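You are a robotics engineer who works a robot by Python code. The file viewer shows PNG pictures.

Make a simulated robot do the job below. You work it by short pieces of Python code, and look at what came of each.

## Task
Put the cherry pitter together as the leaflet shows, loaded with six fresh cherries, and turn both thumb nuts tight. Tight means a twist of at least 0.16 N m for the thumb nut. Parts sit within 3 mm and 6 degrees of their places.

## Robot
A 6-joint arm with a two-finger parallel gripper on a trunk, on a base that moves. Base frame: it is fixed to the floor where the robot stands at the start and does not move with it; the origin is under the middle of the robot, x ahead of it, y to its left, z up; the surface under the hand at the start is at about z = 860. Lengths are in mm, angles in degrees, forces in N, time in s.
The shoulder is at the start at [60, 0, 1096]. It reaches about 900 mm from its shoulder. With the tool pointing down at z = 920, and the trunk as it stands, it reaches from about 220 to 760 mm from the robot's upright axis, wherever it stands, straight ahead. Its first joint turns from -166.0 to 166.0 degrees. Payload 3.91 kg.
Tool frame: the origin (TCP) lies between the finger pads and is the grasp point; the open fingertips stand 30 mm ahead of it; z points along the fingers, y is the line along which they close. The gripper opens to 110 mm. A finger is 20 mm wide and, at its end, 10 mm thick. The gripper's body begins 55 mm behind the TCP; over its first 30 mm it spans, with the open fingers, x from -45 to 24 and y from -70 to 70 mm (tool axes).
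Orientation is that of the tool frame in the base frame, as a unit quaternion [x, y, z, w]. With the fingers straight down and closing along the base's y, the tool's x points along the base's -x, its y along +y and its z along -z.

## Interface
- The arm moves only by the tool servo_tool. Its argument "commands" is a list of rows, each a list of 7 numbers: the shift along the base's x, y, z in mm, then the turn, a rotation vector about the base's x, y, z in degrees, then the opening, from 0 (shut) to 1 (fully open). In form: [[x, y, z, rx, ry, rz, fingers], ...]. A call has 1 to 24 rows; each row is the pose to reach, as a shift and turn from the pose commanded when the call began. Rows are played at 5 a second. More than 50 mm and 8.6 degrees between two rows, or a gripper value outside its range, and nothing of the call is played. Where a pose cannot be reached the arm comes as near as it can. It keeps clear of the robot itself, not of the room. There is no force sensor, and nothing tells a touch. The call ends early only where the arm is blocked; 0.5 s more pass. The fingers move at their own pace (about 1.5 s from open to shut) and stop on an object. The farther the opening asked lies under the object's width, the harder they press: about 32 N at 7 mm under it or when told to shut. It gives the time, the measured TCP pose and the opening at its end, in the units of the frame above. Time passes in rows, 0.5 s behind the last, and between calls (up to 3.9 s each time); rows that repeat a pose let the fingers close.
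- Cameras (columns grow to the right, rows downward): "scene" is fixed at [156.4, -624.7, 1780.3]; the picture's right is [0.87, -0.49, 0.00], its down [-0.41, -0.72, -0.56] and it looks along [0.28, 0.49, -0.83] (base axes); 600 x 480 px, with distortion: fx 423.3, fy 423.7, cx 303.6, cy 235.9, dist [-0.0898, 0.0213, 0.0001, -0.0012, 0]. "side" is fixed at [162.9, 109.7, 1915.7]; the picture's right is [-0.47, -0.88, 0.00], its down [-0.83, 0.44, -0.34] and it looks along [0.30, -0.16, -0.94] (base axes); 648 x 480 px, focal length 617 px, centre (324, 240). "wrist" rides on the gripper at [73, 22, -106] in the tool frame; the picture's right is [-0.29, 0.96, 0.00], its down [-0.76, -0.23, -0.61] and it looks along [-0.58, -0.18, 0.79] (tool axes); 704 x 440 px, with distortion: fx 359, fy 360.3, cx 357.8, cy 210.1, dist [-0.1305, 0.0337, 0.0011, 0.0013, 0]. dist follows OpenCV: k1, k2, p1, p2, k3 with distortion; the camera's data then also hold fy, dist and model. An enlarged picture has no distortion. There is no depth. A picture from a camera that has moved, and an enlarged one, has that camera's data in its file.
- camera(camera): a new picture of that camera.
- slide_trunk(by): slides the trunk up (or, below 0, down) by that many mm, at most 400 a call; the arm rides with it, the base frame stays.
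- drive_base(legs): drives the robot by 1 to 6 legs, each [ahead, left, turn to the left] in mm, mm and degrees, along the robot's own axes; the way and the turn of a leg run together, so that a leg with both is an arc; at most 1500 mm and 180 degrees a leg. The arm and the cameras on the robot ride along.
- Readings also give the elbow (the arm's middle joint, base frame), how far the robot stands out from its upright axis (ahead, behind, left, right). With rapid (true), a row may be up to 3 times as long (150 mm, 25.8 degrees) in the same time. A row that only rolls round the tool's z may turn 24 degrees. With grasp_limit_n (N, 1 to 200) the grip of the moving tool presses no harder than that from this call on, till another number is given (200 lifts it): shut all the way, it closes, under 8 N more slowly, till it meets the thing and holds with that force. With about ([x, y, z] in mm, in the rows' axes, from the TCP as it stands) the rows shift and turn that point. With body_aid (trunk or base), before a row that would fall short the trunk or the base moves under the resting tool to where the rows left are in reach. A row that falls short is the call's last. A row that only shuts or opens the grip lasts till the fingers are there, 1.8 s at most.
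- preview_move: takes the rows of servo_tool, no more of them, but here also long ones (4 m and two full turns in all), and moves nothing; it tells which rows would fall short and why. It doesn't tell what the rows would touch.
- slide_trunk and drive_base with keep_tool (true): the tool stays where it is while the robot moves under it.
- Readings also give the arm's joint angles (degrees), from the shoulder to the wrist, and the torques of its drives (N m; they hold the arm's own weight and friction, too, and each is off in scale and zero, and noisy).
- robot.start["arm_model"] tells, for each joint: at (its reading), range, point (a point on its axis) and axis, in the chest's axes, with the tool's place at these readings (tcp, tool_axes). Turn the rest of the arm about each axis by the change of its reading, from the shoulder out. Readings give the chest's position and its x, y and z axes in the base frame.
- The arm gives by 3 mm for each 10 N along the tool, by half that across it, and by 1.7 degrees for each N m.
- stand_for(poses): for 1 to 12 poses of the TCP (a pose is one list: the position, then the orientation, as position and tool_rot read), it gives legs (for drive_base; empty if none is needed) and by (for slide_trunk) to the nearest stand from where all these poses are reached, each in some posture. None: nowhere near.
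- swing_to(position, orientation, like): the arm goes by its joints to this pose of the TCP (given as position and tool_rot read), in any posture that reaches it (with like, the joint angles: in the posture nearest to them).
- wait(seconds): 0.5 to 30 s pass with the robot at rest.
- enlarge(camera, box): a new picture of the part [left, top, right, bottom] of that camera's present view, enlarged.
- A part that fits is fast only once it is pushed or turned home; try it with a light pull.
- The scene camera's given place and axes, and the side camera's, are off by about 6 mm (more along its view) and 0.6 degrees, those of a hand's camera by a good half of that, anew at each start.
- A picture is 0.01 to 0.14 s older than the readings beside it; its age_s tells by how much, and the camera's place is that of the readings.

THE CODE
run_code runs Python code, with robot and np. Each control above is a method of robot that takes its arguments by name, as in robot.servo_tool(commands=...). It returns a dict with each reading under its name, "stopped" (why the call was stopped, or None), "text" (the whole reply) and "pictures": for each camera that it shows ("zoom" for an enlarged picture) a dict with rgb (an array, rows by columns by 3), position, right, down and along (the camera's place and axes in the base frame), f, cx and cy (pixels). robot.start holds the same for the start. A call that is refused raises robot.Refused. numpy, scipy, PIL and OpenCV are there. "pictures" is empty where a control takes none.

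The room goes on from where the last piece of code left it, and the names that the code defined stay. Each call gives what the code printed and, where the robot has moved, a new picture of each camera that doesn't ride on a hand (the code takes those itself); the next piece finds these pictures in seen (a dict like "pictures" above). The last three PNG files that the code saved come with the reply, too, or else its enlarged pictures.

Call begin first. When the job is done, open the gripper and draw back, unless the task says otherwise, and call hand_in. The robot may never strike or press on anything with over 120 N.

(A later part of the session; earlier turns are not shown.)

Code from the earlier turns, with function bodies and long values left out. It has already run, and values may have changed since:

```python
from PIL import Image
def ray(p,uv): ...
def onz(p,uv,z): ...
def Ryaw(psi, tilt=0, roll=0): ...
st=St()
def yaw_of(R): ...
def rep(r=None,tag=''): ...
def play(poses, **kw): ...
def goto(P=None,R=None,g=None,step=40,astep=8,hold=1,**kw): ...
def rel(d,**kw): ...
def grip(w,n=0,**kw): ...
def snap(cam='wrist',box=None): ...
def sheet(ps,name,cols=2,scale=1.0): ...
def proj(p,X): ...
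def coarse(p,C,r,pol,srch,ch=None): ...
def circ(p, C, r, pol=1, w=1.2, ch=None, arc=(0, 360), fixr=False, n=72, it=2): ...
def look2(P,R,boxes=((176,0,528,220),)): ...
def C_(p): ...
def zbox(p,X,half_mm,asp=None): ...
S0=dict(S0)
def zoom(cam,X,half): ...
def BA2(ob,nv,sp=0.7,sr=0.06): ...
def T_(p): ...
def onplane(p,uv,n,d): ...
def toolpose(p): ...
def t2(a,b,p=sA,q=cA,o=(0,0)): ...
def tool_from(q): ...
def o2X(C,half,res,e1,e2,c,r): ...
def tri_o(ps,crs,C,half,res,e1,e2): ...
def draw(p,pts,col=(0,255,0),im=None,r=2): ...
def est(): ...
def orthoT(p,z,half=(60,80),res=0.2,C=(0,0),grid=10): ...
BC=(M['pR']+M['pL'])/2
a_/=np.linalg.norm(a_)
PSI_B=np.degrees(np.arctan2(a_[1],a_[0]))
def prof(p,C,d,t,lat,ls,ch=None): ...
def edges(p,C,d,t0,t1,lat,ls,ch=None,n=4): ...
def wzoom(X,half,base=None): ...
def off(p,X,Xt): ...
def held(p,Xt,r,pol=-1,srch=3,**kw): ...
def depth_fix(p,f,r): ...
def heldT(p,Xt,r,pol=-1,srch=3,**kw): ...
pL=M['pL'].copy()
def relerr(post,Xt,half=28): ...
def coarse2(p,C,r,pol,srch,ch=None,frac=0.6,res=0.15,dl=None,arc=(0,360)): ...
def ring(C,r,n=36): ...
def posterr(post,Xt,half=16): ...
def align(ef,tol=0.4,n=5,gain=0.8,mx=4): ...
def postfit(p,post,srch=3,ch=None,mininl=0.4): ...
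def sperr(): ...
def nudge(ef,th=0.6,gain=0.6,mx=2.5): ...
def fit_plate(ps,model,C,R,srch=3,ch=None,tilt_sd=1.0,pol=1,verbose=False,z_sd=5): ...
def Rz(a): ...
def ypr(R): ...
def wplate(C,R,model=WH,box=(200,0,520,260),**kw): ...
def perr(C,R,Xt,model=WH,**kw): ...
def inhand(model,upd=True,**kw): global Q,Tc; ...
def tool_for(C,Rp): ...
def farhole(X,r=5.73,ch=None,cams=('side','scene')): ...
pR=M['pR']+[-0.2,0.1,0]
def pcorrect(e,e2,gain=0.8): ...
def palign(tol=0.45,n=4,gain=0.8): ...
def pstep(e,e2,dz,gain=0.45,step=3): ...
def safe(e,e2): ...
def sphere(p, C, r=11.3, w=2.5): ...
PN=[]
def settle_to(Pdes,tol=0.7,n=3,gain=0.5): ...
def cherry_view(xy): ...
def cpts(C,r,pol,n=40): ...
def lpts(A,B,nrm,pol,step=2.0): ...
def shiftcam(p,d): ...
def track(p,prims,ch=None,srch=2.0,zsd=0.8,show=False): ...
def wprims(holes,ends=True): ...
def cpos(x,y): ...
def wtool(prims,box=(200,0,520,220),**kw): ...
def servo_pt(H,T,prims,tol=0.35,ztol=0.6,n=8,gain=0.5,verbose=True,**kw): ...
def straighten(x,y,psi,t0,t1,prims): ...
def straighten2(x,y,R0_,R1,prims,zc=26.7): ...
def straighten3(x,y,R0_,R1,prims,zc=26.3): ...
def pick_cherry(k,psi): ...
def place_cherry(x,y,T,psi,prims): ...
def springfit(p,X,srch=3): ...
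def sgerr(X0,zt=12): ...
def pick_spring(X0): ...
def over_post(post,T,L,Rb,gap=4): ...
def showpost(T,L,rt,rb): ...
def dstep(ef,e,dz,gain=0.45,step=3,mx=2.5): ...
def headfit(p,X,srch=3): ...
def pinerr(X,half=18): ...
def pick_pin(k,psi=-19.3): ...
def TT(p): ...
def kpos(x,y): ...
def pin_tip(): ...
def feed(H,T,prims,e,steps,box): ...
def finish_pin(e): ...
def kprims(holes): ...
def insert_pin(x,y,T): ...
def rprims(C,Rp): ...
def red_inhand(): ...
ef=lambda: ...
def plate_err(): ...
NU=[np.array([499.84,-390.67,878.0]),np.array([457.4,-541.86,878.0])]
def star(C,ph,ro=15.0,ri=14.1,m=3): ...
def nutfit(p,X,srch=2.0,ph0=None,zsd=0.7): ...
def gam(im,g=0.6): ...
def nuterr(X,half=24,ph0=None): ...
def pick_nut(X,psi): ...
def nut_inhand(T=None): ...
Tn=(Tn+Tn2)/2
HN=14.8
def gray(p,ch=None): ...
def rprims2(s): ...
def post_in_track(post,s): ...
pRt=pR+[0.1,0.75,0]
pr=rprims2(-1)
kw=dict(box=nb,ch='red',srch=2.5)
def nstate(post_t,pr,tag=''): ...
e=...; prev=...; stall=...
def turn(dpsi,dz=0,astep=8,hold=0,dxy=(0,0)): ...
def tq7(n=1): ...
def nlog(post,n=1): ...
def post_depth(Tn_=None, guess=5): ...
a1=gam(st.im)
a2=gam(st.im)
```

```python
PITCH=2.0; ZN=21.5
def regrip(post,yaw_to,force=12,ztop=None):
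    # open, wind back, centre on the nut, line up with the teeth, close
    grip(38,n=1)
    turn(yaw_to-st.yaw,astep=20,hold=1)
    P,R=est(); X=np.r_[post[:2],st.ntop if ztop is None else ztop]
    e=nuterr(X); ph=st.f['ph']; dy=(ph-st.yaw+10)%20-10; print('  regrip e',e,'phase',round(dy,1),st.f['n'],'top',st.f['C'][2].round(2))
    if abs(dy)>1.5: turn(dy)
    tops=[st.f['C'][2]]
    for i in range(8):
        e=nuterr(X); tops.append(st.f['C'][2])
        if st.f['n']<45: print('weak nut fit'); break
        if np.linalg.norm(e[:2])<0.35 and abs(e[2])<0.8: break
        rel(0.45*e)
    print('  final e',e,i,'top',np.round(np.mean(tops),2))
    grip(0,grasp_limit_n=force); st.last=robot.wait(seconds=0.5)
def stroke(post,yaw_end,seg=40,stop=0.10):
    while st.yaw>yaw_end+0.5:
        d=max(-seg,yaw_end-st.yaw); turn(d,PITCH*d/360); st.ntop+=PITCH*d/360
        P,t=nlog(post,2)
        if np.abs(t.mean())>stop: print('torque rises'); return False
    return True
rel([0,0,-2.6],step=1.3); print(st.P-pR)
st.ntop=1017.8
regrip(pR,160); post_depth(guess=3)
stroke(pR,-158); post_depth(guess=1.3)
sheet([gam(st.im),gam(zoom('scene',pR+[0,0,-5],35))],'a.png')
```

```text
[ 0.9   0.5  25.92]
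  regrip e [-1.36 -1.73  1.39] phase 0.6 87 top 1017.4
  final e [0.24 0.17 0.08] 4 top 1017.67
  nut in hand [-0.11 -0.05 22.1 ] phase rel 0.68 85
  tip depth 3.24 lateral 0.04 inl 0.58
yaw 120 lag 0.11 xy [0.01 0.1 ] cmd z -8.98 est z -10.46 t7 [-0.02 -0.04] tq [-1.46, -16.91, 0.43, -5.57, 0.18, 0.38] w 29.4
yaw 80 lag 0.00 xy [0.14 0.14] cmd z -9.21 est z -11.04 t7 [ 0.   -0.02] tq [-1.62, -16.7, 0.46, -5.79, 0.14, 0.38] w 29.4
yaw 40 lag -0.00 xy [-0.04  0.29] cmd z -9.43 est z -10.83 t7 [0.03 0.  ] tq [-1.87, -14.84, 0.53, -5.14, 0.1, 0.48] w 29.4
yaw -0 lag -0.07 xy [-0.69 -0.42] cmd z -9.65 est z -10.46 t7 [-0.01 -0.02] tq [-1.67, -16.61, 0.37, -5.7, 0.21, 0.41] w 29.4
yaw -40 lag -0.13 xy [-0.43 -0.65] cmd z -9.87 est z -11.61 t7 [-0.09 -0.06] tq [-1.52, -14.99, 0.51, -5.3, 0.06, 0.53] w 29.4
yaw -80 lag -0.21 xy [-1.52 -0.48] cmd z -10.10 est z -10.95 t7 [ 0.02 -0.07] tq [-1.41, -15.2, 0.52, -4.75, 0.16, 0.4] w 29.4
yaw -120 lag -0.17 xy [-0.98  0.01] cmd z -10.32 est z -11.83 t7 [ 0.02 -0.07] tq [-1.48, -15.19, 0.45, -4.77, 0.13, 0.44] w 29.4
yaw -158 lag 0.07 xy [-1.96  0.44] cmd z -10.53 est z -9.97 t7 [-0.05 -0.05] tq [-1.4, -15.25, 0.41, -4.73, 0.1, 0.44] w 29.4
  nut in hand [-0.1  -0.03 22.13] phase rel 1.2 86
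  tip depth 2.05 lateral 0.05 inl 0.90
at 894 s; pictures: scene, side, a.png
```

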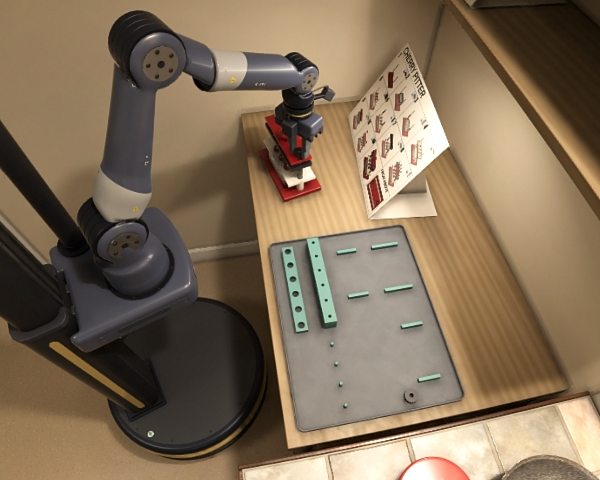

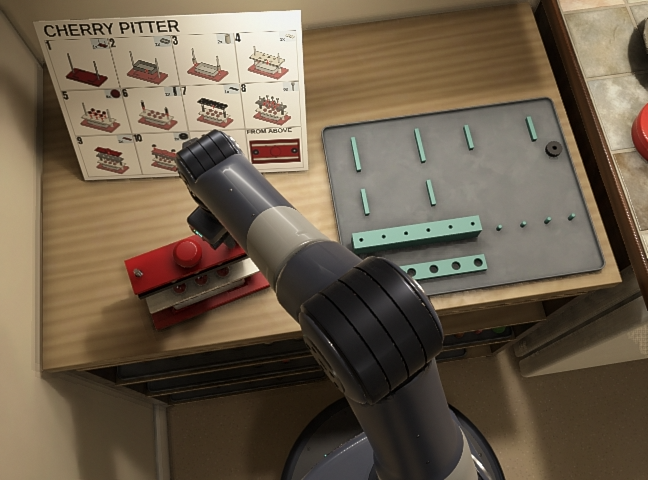

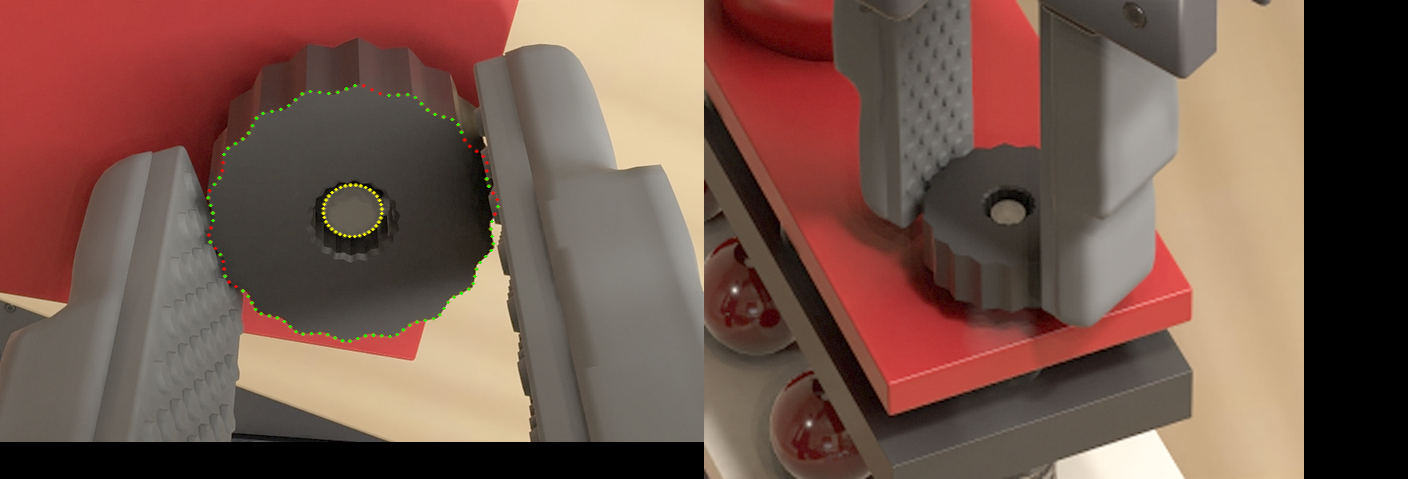

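```python
PITCH=1.25; st.ntop=1016.5
def nlog(post,n=1):
    P,R=est(); t=tq7(n); lag=(yaw_of(R)-st.yaw+180)%360-180
    print('yaw %.0f lag %.2f'%(st.yaw,lag),'z %.2f'%(P[2]-post[2]),'t7',t,'tq',st.last['joint torques'][:6],'w',st.last['width']); return P,t
dep=2.05
for s in range(2):
    regrip(pR,162); ok=stroke(pR,-158,seg=32); d=post_depth(guess=dep-1.1); dep=d if d is not None else dep-1.1
    if not ok: break
sheet([gam(st.im),gam(zoom('scene',pR+[0,0,-5],35))],'a.png')
```

```text
regrip e [ 0.13  0.68 -0.73] phase 1.3 92 top 1017.79
  final e [-0.11 -0.21  0.71] 2 top 1017.54
yaw 130 lag -0.34 z 23.82 t7 [-0.01 -0.09] tq [-1.78, -16.32, 0.52, -5.97, 0.71, -0.48] w 28.8
yaw 98 lag -0.00 z 23.83 t7 [-0.01  0.01] tq [-1.6, -17.25, 0.54, -7.6, 0.32, -0.71] w 28.8
yaw 66 lag -0.16 z 23.99 t7 [0.02 0.  ] tq [-1.68, -17.02, 0.61, -7.69, 0.31, -0.51] w 28.7
yaw 34 lag 0.14 z 23.65 t7 [ 0.01 -0.04] tq [-2.23, -16.59, 0.44, -7.05, 0.72, -0.17] w 28.7
yaw 2 lag -0.33 z 23.69 t7 [ 0.03 -0.08] tq [-2.78, -16.4, 0.49, -6.84, 0.64, -0.05] w 28.7
yaw -30 lag -0.18 z 23.60 t7 [-0.07 -0.07] tq [-0.42, -16.94, 0.51, -6.94, -0.28, -0.27] w 28.7
yaw -62 lag 0.28 z 23.32 t7 [ 0.02 -0.04] tq [-1.1, -16.74, 0.43, -7.83, 0.26, -0.64] w 28.7
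yaw -94 lag 0.14 z 22.92 t7 [-0.02 -0.05] tq [-0.38, -17.04, 0.49, -6.96, -0.23, -0.39] w 28.7
yaw -126 lag 0.07 z 23.55 t7 [-0.03 -0.05] tq [-0.35, -16.89, 0.41, -7.14, -0.23, -0.37] w 28.7
yaw -158 lag -0.28 z 23.08 t7 [0.02 0.01] tq [0.23, -17.25, 0.43, -7.76, -0.53, -0.82] w 28.7
  nut in hand [-0.24 -0.07 21.21] phase rel 4.72 86
  tip depth 0.91 lateral 0.00 inl 1.00
  regrip e [-1.34  0.39  0.22] phase 4.5 95 top 1016.11
  final e [ 0.43 -0.84 -0.14] 7 top 1016.05
yaw 134 lag -0.19 z 23.80 t7 [-0.03  0.03] tq [-0.11, -16.47, 0.52, -7.07, -0.23, -0.22] w 28.8
yaw 102 lag 0.18 z 23.72 t7 [ 0.03 -0.05] tq [-0.52, -17.36, 0.52, -6.62, -0.33, -0.49] w 28.8
yaw 70 lag 0.01 z 23.42 t7 [-0.05 -0.04] tq [-0.19, -16.53, 0.42, -5.81, -0.21, 0.57] w 28.8
yaw 38 lag -0.19 z 23.19 t7 [ 0.03 -0.07] tq [-1.27, -16.15, 0.49, -5.98, 0.1, 0.47] w 28.7
yaw 6 lag 0.04 z 23.50 t7 [ 0.02 -0.07] tq [-1.14, -16.69, 0.51, -5.64, 0.32, 0.32] w 28.7
yaw -26 lag -0.23 z 23.57 t7 [-0.05 -0.07] tq [-1.36, -17.16, 0.47, -5.62, 0.31, 0.24] w 28.7
yaw -58 lag -0.01 z 23.42 t7 [0.   0.01] tq [-1.66, -16.12, 0.48, -5.86, 0.12, 0.51] w 28.7
yaw -90 lag -0.27 z 23.63 t7 [ 0.01 -0.06] tq [-1.39, -16.86, 0.49, -5.75, 0.18, 0.27] w 28.7
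yaw -122 lag -0.13 z 22.87 t7 [-0.07  0.01] tq [-1.34, -16.76, 0.5, -6.21, 0.0, 0.33] w 28.7
yaw -154 lag -0.12 z 22.27 t7 [ 0.02 -0.04] tq [-0.35, -16.86, 0.41, -4.95, -0.11, 0.53] w 28.7
yaw -158 lag -0.05 z 22.33 t7 [-0.08 -0.01] tq [-1.54, -16.83, 0.51, -5.57, 0.12, 0.28] w 28.7
  nut in hand [-0.05 -0.03 21.77] phase rel -2.39 84
  tip depth -0.21 lateral 0.03 inl 1.00
at 952 s; pictures: scene, side, a.png
```

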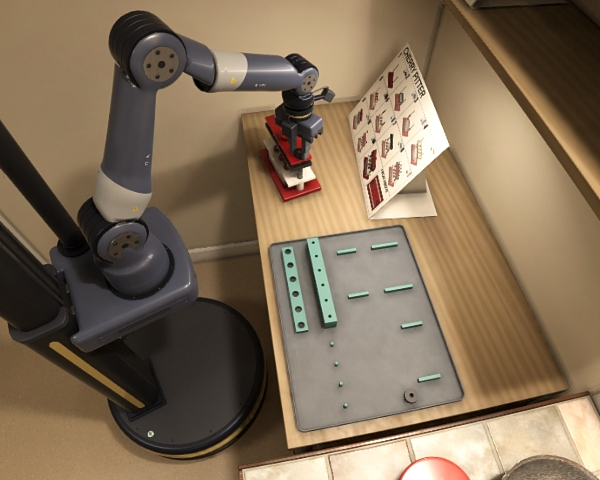

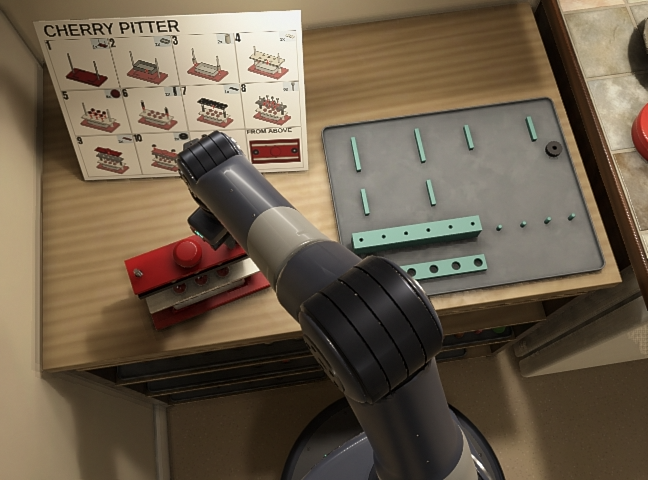

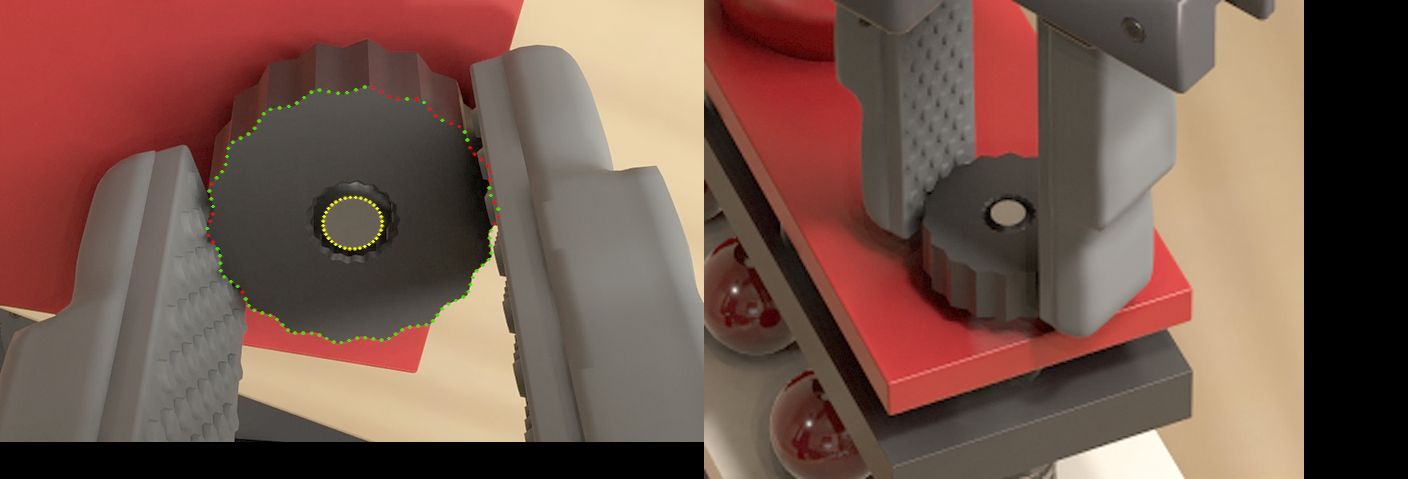

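```python
st.ntop=1014.7
def stroke(post,yaw_end,seg=40,stop=0.11):
    while st.yaw>yaw_end+0.5:
        d=max(-seg,yaw_end-st.yaw); turn(d,PITCH*d/360); st.ntop+=PITCH*d/360
        P,t=nlog(post,2)
        if np.abs(t.mean())>stop:
            t=tq7(5); print('  recheck',t)
            if abs(t.mean())>stop*0.8: print('torque rises'); return False
    return True
regrip(pR,162); ok=stroke(pR,-158,seg=20); d=post_depth(guess=-0.8)
sheet([gam(st.im),gam(zoom('scene',pR+[0,0,-5],35))],'a.png')
```

```text
regrip e [0.17 0.01 0.1 ] phase -2.5 92 top 1015.27
  final e [-0.06  0.25 -0.23] 0 top 1015.35
yaw 140 lag 0.04 z 22.41 t7 [ 0.02 -0.07] tq [-0.53, -15.47, 0.47, -5.9, -0.29, -0.17] w 29.4
yaw 120 lag -0.05 z 21.90 t7 [-0.02 -0.07] tq [-1.34, -15.48, 0.4, -4.8, 0.04, 0.32] w 29.4
yaw 100 lag -0.17 z 22.04 t7 [ 0.01 -0.04] tq [-1.49, -15.22, 0.49, -4.74, 0.16, 0.47] w 29.4
yaw 80 lag -0.00 z 21.96 t7 [ 0.   -0.05] tq [-0.67, -15.26, 0.45, -5.74, -0.2, -0.05] w 29.4
yaw 60 lag 0.10 z 21.64 t7 [ 0.   -0.05] tq [-0.65, -15.28, 0.51, -5.79, -0.22, -0.11] w 29.4
yaw 40 lag -0.14 z 20.97 t7 [0.01 0.  ] tq [0.38, -15.56, 0.53, -5.4, -0.59, 0.09] w 29.4
yaw 20 lag -0.24 z 21.20 t7 [ 0.   -0.05] tq [-1.62, -15.23, 0.53, -4.74, 0.2, 0.45] w 29.4
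yaw -0 lag -0.06 z 21.29 t7 [-0.02 -0.03] tq [-1.49, -16.47, 0.48, -5.49, 0.16, 0.49] w 29.4
yaw -20 lag -0.12 z 22.02 t7 [-0.01 -0.1 ] tq [-1.45, -15.41, 0.45, -4.55, 0.25, 0.46] w 29.4
yaw -40 lag -0.08 z 21.40 t7 [ 0.01 -0.08] tq [-1.25, -15.32, 0.54, -4.77, 0.11, 0.41] w 29.4
yaw -60 lag 0.28 z 21.42 t7 [ 0.11 -0.03] tq [-0.46, -14.96, 0.47, -5.26, -0.05, 0.17] w 29.3
yaw -80 lag 0.06 z 20.47 t7 [ 0.03 -0.01] tq [-1.34, -15.43, 0.4, -4.75, 0.14, 0.38] w 28.4
yaw -100 lag 0.02 z 20.55 t7 [0.14 0.11] tq [-0.07, -15.21, 0.49, -4.44, -0.24, 0.81] w 29.3
  recheck [0.11 0.11 0.12 0.11 0.12]
torque rises
  nut in hand [-1.18  0.01 20.68] phase rel -8.97 93
  tip depth -1.00 lateral 0.02 inl 1.00
at 980 s; pictures: scene, side, a.png
```

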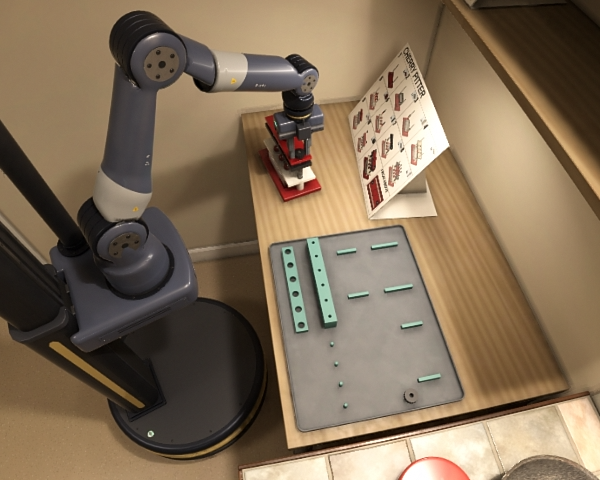

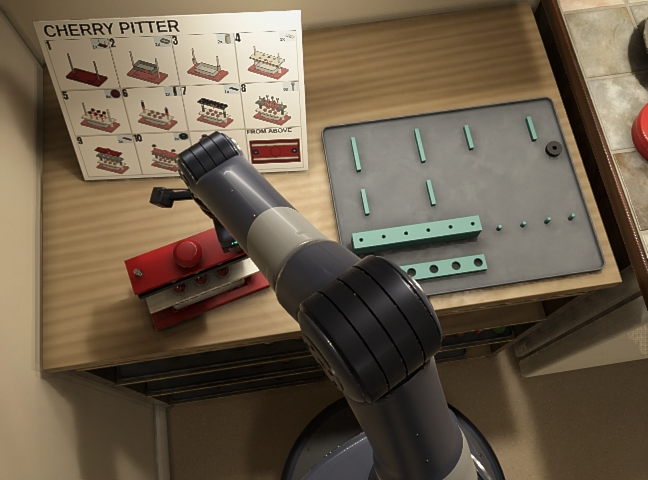

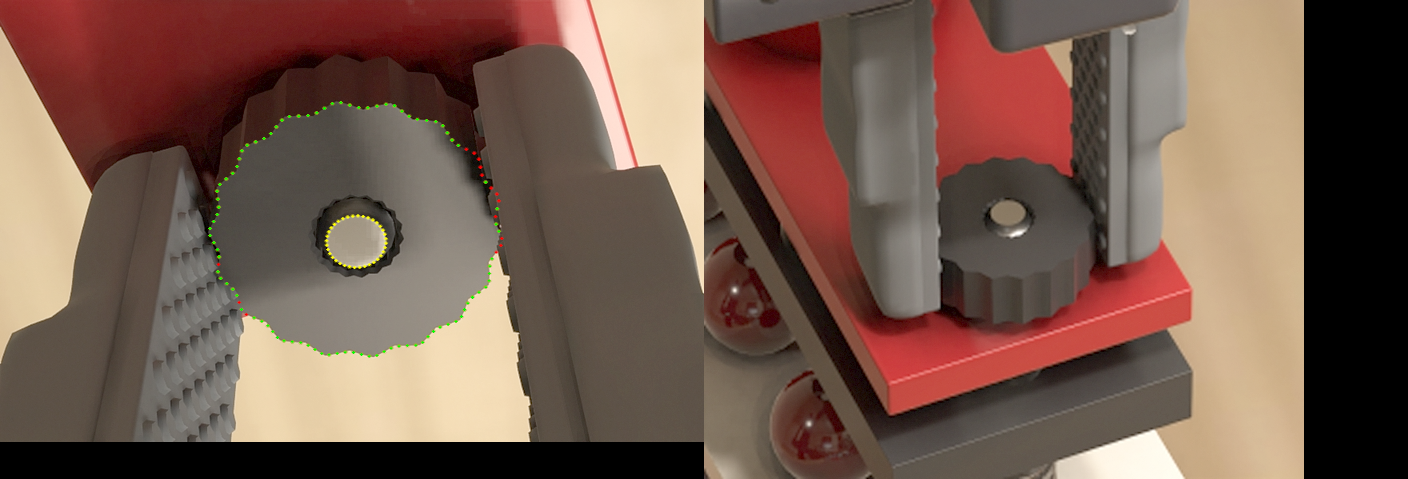

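```python
st.ntop=1013.6
grip(38,n=1); z0=tq7(6); print('free',z0,z0.mean())
regrip(pR,80,force=28)
def nut_angle():
    T=np.array([0,0,ZN]); P,R=tool_from(C_(snap())); wz=wzoom(P+R.apply(T),22); P,R=tool_from(wz); f=nutfit(wz,P+R.apply(T),1.6); st.wz=wz
    return f['ph'],(f['ph']-yaw_of(R)+10)%20-10,f['n']
def tighten(target=0.25,step=2,nmax=25):
    for i in range(nmax):
        turn(-step); t=tq7(3); ph,rl,n=nut_angle()
        print('yaw %.1f'%st.yaw,'t7',t,'nut %.2f rel %.2f'%(ph,rl),n,'w',st.last['width'],st.last['joint torques'][:6])
        if t.mean()>target: break
print(tq7(4),nut_angle())
tighten(0.24,2,12)
sheet([gam(st.im),gam(zoom('scene',BC+[0,0,940],110))],'a.png')
```

```text
free [-0.03 -0.05 -0.04 -0.05 -0.04 -0.04] -0.041666666666666664
  regrip e [0.09 0.83 0.03] phase -9.6 97 top 1014.56
  final e [0.11 0.25 0.  ] 0 top 1014.34
[-0.06 -0.07 -0.06 -0.05] (np.float64(10.583298953882602), np.float64(0.31653214260832385), 84)
yaw 68.4 t7 [0.1  0.13 0.16] nut 10.52 rel 1.67 87 w 28.5 [-0.25, -17.41, 0.45, -6.79, -0.14, -0.55]
yaw 66.4 t7 [0.24 0.17 0.16] nut 9.69 rel 3.04 84 w 28.4 [-0.42, -17.54, 0.48, -7.01, -0.21, -0.53]
yaw 64.4 t7 [0.21 0.2  0.2 ] nut 8.43 rel 3.35 79 w 28.4 [-1.1, -16.48, 0.5, -5.97, 0.26, 0.35]
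yaw 62.4 t7 [0.25 0.25 0.23] nut 6.69 rel 3.77 81 w 28.4 [-1.32, -16.96, 0.38, -5.64, 0.22, 0.35]
at 997 s; pictures: scene, side, a.png
```

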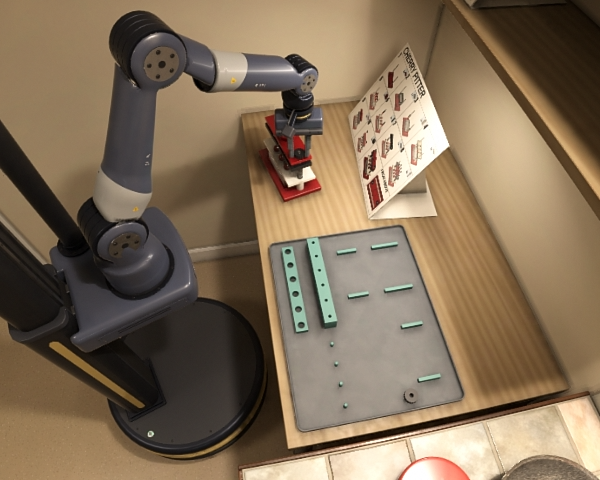

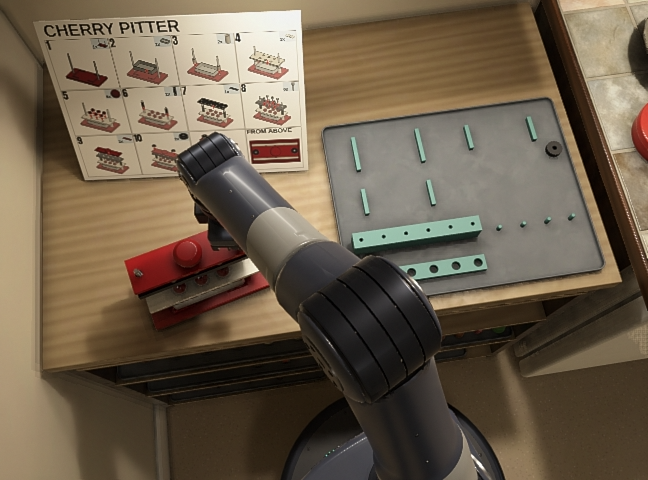

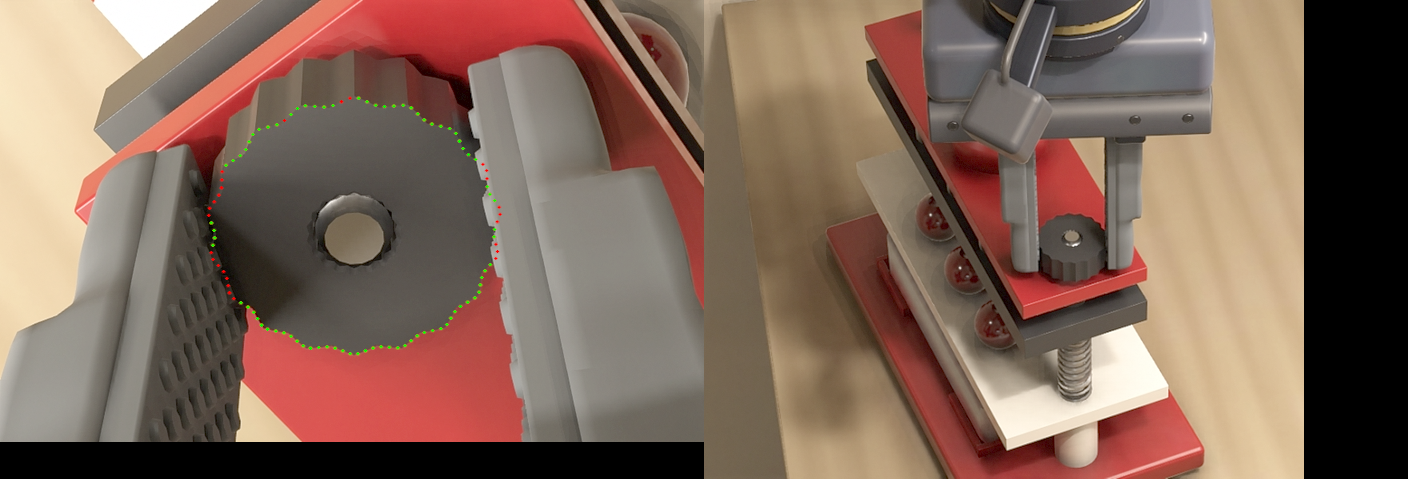

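```python
grip(40,n=1); print(tq7(3)); f=nutfit(wzoom(pR-[0,0,0.8],24),pR-[0,0,0.8]); print(f); rel([0,0,20],step=7); rel([0,0,50])
goto([430,-200,1100],Ryaw(10,0),g=40/110); goto([330,-330,1100],Ryaw(-8.5,0))
ps=[zoom('side',BC+[0,0,995],80),zoom('scene',BC+[0,0,975],75)]
for p in ps:
    f=postfit(p,pR,2); g=postfit(p,pL,2); print(f and f['C']-pR,g and g['C']-pL, nutfit(p,pR-[0,0,1],zsd=0.05))
sheet(ps,'a.png')
ZN=20.8
goto(NU[1]+[0,0,130],-8.5); pick_nut(NU[1],-8.5); Tn=nut_inhand(); Image.fromarray(gam(st.im)).save('b.png')
```

```text
[-0.02 -0.03 -0.03]
{'C': array([ 530.09,   68.04, 1014.13]), 'ph': np.float64(6.722639457251672), 'n': 99}
[-0.02  0.16  0.  ] [0.78 0.58 0.  ] {'C': array([ 529.83,   68.27, 1013.36]), 'ph': np.float64(6.782974423842506), 'n': 83}
[0.63 1.4  0.  ] None {'C': array([ 530.24,   69.54, 1013.35]), 'ph': np.float64(6.630270324975058), 'n': 74}
 approach [ -0.13  -1.12 -16.9 ] {'C': array([ 455.59, -540.84,  878.39]), 'ph': np.float64(11.46557674925516), 'n': 105}
  e [ 1.01  0.49 -4.27] 104
  e [ 1.02  0.46 -4.23] 104
  e [ 0.9   0.47 -4.11] 103
  e [ 0.87  0.59 -4.05] 105
  e [ 0.84  0.53 -3.99] 104
  e [ 0.74  0.43 -3.74] 102
  e [ 0.71  0.49 -3.7 ] 102
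  e [ 0.68  0.41 -3.61] 102
  e [ 0.65  0.41 -3.5 ] 103
  e [ 0.59  0.31 -3.34] 104
 width 29.5
  nut in hand [ 0.51  0.34 22.45] phase rel 0.02 51
at 1022 s; pictures: scene, side, a.png, b.png
```

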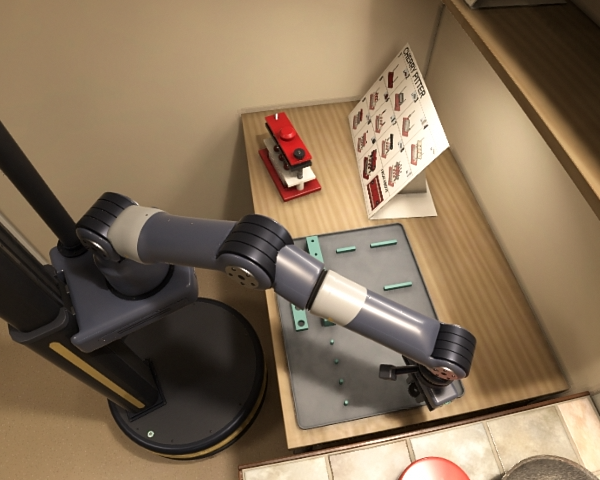

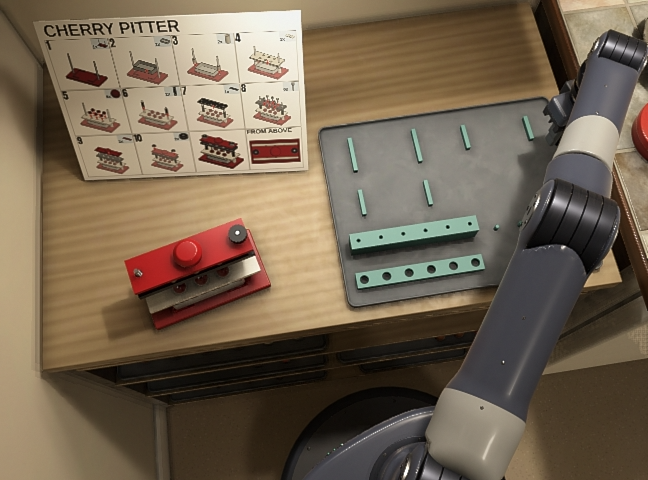

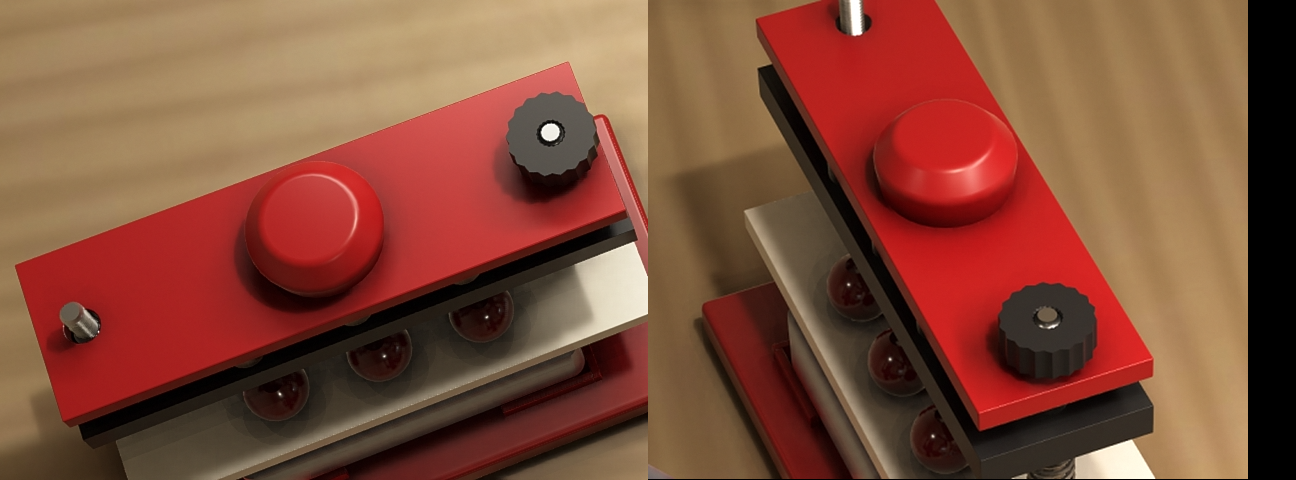

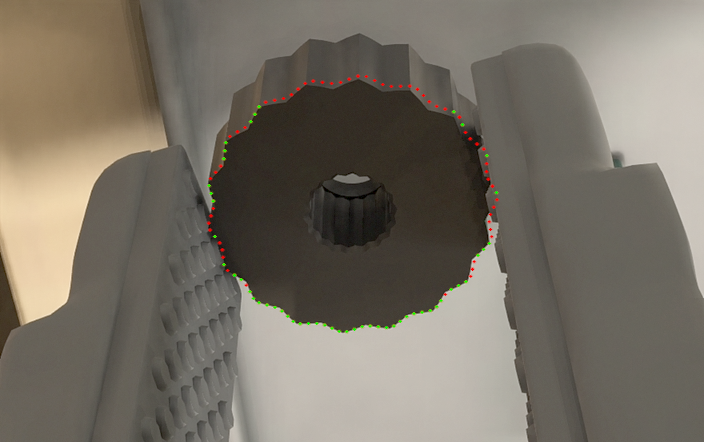

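```python
rep(); print(st.last['joint torques'])
for z0_ in (23,24.5):
    Tn=nut_inhand(np.array([-0.3,0,z0_]))
a1=gam(st.im)
goto([440,-420,1040]); P,R=est(); 
cz=zoom('scene',[450,-530,870],70)
goto([430,-200,1100],40); goto(BC+[-40,0,1100],60,hold=2); P,R=est(); cz2=zoom('scene',P-[0,0,28],30)
s2=zoom('side',[450,-380,870],200)
old=C_(S0)
sheet([a1,gam(cz),gam(cz2),s2],'a.png')
print(onz(s2,proj(s2,PN[5]-[0,0,12]),899)); 
for k in (0,5):
    X=PN[k]-[0,0,12]; p=zoom('side',X,30); c,s=coarse(p,X,3.5,1,10); print(k,c-X,s)
```

```text
t 1021.7 P [ 458.6 -537.5  942.4] err [-2.31  3.08 -0.66] yaw -8.49 roterr [ 0.11 -0.01  0.01] w 29.7 stopped None
[-1.42, -25.27, 0.53, -7.38, -0.06, 0.05, 0.0]
  nut in hand [-0.58 -0.12 24.08] phase rel 0.41 62
  nut in hand [-0.64 -0.13 24.19] phase rel 0.56 65
[ 395.38 -311.9   899.  ]
0 [0.75 4.75 0.  ] 0.6734765
5 [2.   4.25 0.  ] 0.6197616
at 1029 s; pictures: scene, side, a.png
```

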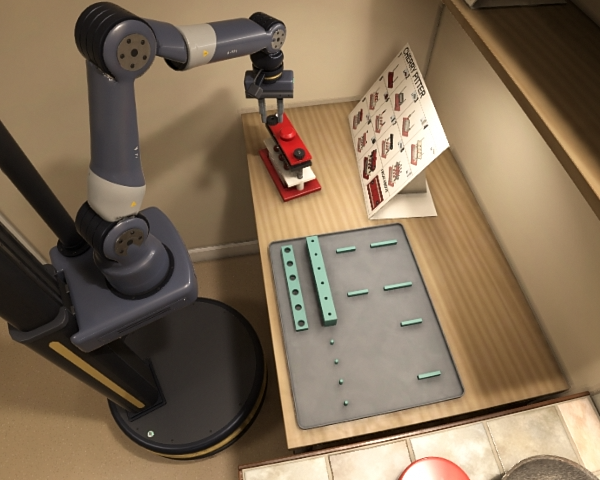

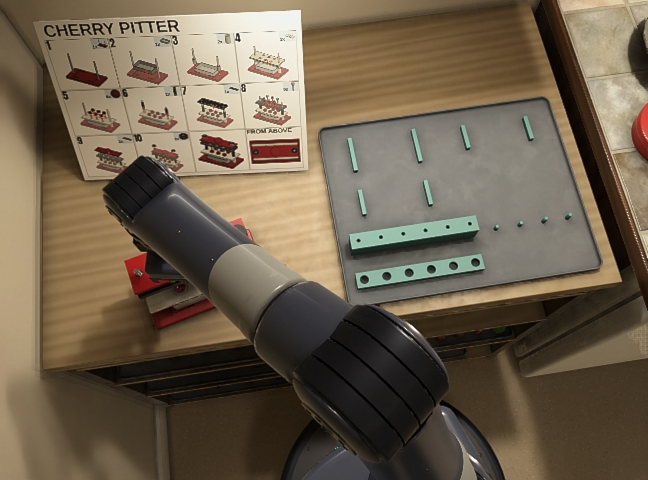

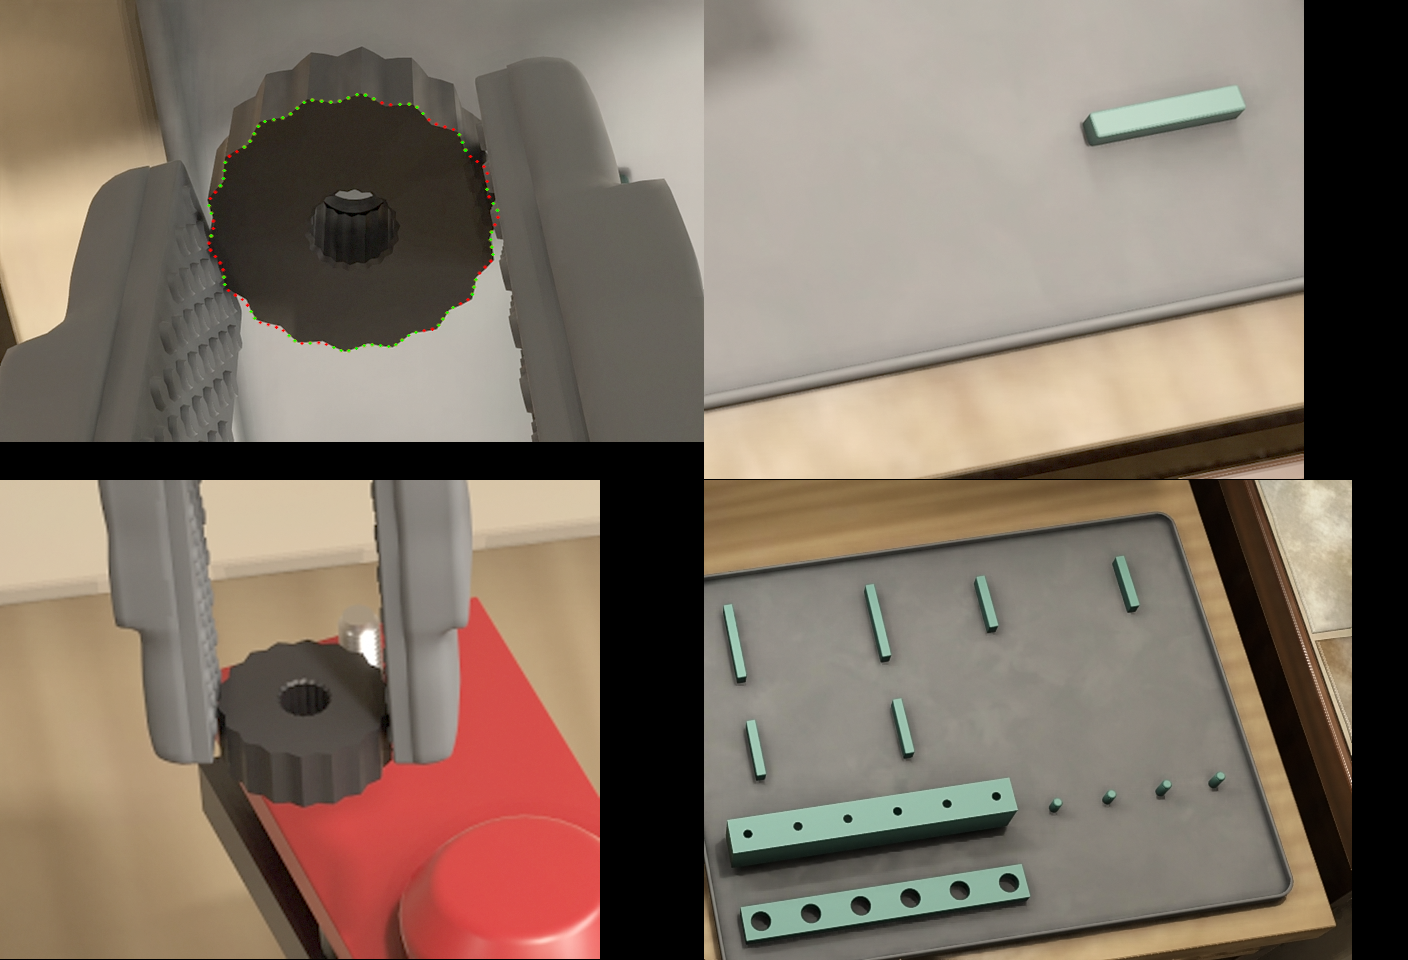

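```python
spot=np.array([470,-450,878.0])
goto([430,-200,1100],20); goto(spot+[0,0,110],-8.5); goto(spot+[0,0,24.1+8],step=15,hold=2)
dz=878+24.1+1.0-est()[0][2]; rel([0,0,dz],step=3,hold=2); print(est()[0]); grip(40,n=1); rel([0,0,18],step=6,hold=2)
e=nuterr(spot); print(e,st.f); X=st.f['C'].copy(); X[2]=878.0; psi=st.f['ph']-20
def pick_nut(X,psi):
    goto(X+[0,0,ZN+20],psi,g=40/110,step=15,hold=2)
    e=nuterr(X); print(' approach',e,st.f); assert np.linalg.norm(e[:2])<3.5
    rel([0.7*e[0],0.7*e[1],e[2]+0.5],step=5,hold=2)
    for i in range(10):
        e=nuterr(X); print('  e',e,st.f['n'])
        if np.linalg.norm(e[:2])<0.35 and abs(e[2])<1.0: break
        c=0.45*e
        if st.P[2]+c[2]<X[2]+ZN-2: c[2]=0
        rel(c)
    grip(0,grasp_limit_n=12); st.last=robot.wait(seconds=0.6); print(' width',st.last['width'])
    rel([0,0,8],step=4); rel([0,0,50],step=20,hold=2)
pick_nut(X,psi); Tn=nut_inhand(); a1=gam(st.im)
goto([450,-250,1100],-40); goto(pL+[0,0,100],PSI_B-180); goto(pL+[0,0,85],hold=2); Tn2=nut_inhand(); a2=gam(st.im)
pp=[post_in_track(pL,1)]; a3=st.im
rel([0,0,-8],hold=2); pp.append(post_in_track(pL,1))
rel(-20*a_+[0,0,-18],step=10,hold=2); pp.append(post_in_track(pL,1))
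sheet([a1,a2,a3,st.im],'a.png')
```

```text
[ 470.77 -448.86  902.11]
[  1.3    0.7  -21.08] {'C': array([ 471.25, -447.79,  878.79]), 'ph': np.float64(12.335367469924371), 'n': 103}
 approach [  0.02  -2.26 -17.64] {'C': array([ 472.43, -447.6 ,  879.41]), 'ph': np.float64(12.29929432566849), 'n': 105}
  e [-0.2   0.8  -0.72] 107
  e [-0.42  0.12  0.13] 107
  e [ 0.34 -0.1  -0.39] 107
  e [ 0.32 -0.13 -0.42] 107
 width 29.8
  nut in hand [-0.48 -0.05 21.66] phase rel 0.0 95
  nut in hand [-0.22  0.05 21.04] phase rel -0.06 91
{'d': array([-0.47, -0.13, -1.5 ]), 'n': 131, 'of': 158, 'sd': array([0.02, 0.04, 0.11])} [ 0.31 -0.94  0.  ] 1.0
{'d': array([ 0.28, -1.09,  2.42]), 'n': 125, 'of': 153, 'sd': array([0.02, 0.04, 0.11])} [-0.13 -1.28  0.  ] 1.0
{'d': array([-0.64, -0.3 ,  1.83]), 'n': 143, 'of': 158, 'sd': array([0.02, 0.03, 0.09])} [-0.12 -1.06  0.  ] 0.9861111111111112
at 1057 s; pictures: scene, side, a.png
```

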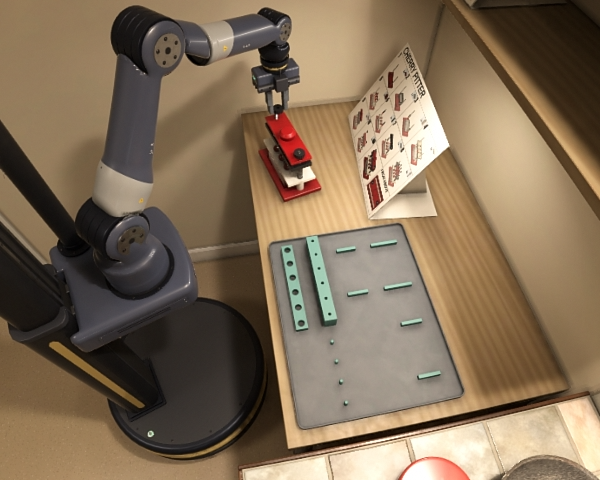

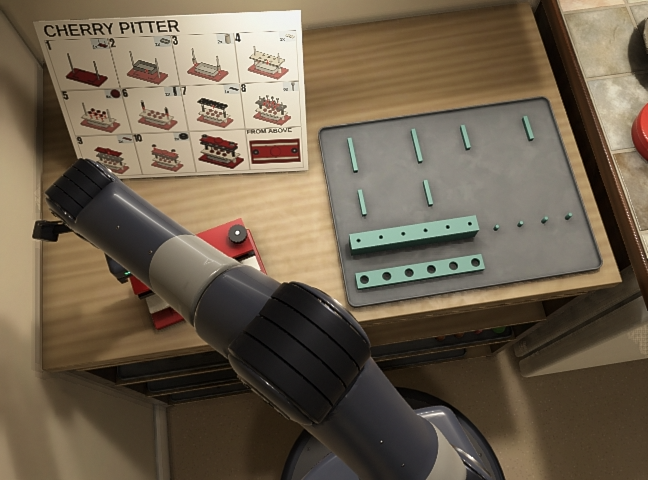

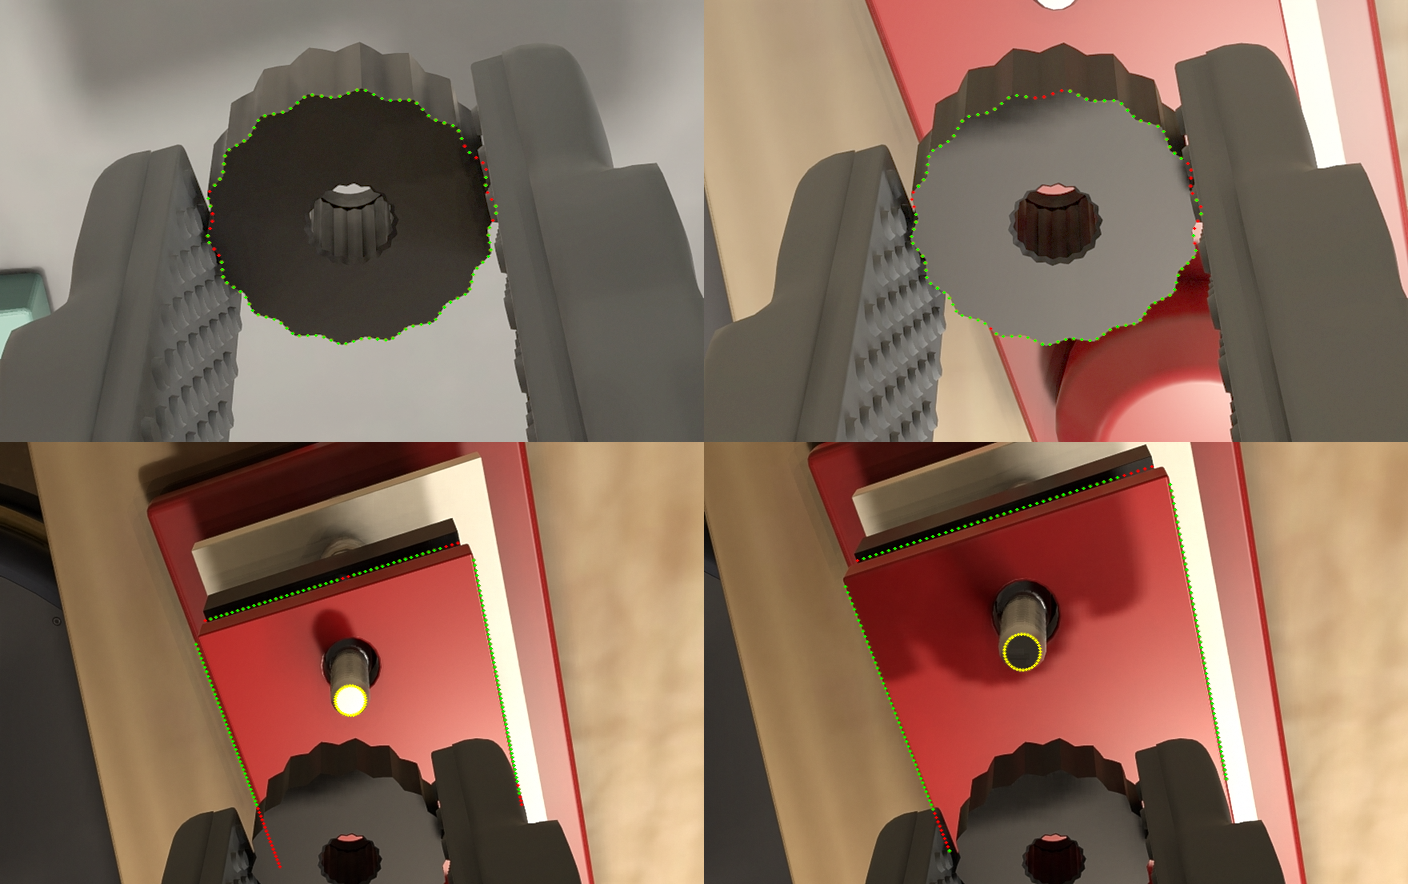

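```python
Tn=(Tn+Tn2)/2; pLt=pL+[0,-1.15,0]; pr=rprims2(1)
goto(pL+[0,0,HN+8]-st.R.apply(Tn),step=8,hold=2)
e=servo_pt(pLt+[0,0,HN+8],Tn,pr,0.7,1.5,3,**kw)
rel([0,0,-5.5],step=3,hold=2); e=servo_pt(pLt+[0,0,HN+2],Tn,pr,0.35,0.9,8,gain=0.45,**kw); print(st.tr); a2=st.im
cz=zoom('scene',pL+[0,0,5],35); f=nutfit(cz,pL+[0,0,HN+2-e[2]],zsd=0.05); print(f['C']-pL,f['n']); a3=gam(st.im)
assert np.linalg.norm(e[:2])<0.7
e=nstate(pLt,pr); prev=e[2]; stall=0
for i in range(13):
    rel([0.3*e[0],0.3*e[1],-1]); e=nstate(pLt,pr)
    stall=stall+1 if e[2]-prev<0.4 else 0
    prev=e[2]
    if stall>=2: break
post_depth(guess=4)
sheet([a2,a3,gam(st.im),gam(zoom('scene',pL+[0,0,0],35))],'a.png')
```

```text
s [ 0.4  -0.87  1.22] 97
   s [-0.03 -1.03  0.21] 98
   s [-0.14 -0.34  0.25] 97
   s [ 0.29 -1.44 -0.59] 91
   s [ 0.47  0.09 -0.92] 94
   s [0.07 0.01 0.08] 96
{'d': array([0.29, 0.49, 0.88]), 'n': 96, 'of': 123, 'sd': array([0.02, 0.05, 0.12])}
[-0.13 -1.73 16.71] 36
 cmd z 2.54 e [ 0.07  0.01 -1.91] n 96 tq [-1.04, -19.16, 0.48, -6.85, -0.03, -0.08, -0.03]
 cmd z 1.54 e [-0.3  -0.2  -1.28] n 94 tq [-0.7, -18.52, 0.32, -6.73, -0.09, -0.06, -0.06]
 cmd z 0.54 e [-0.34 -0.59  0.31] n 92 tq [-0.61, -18.98, 0.56, -6.94, 0.02, -0.04, -0.07]
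 cmd z -0.46 e [ 0.21 -0.46  0.91] n 93 tq [-1.17, -19.5, 0.47, -6.11, -0.04, 0.03, 0.02]
 cmd z -1.46 e [ 0.09 -0.29  1.58] n 89 tq [-0.31, -18.5, 0.55, -5.91, -0.2, 0.23, -0.04]
 cmd z -2.46 e [-0.22 -0.28  2.94] n 91 tq [-0.91, -19.26, 0.34, -6.75, -0.15, -0.09, -0.02]
 cmd z -3.46 e [-0.17 -0.2   3.66] n 90 tq [-0.02, -19.25, 0.47, -6.24, -0.34, 0.1, -0.06]
 cmd z -4.46 e [-0.16 -0.19  4.17] n 90 tq [0.32, -18.39, 0.45, -5.82, -0.43, 0.12, -0.04]
 cmd z -5.46 e [-0.09 -0.24  5.87] n 88 tq [0.2, -18.47, 0.47, -5.94, -0.58, 0.19, -0.04]
 cmd z -6.46 e [-0.07 -0.38  6.81] n 83 tq [0.11, -18.48, 0.44, -6.24, -0.76, 0.43, 0.01]
 cmd z -7.46 e [-0.18 -0.68  8.16] n 84 tq [1.59, -19.77, 0.45, -5.31, -0.93, 0.77, -0.06]
 cmd z -8.46 e [-0.15 -0.66  8.18] n 85 tq [1.35, -17.59, 0.45, -4.79, -0.93, 0.85, -0.04]
 cmd z -9.46 e [-0.15 -0.56  8.19] n 83 tq [2.94, -17.04, 0.47, -3.68, -1.48, 0.98, -0.04]
  nut in hand [-0.18 -0.03 21.79] phase rel -0.24 98
  tip depth 3.93 lateral 0.00 inl 0.68
at 1067 s; pictures: scene, side, a.png
```

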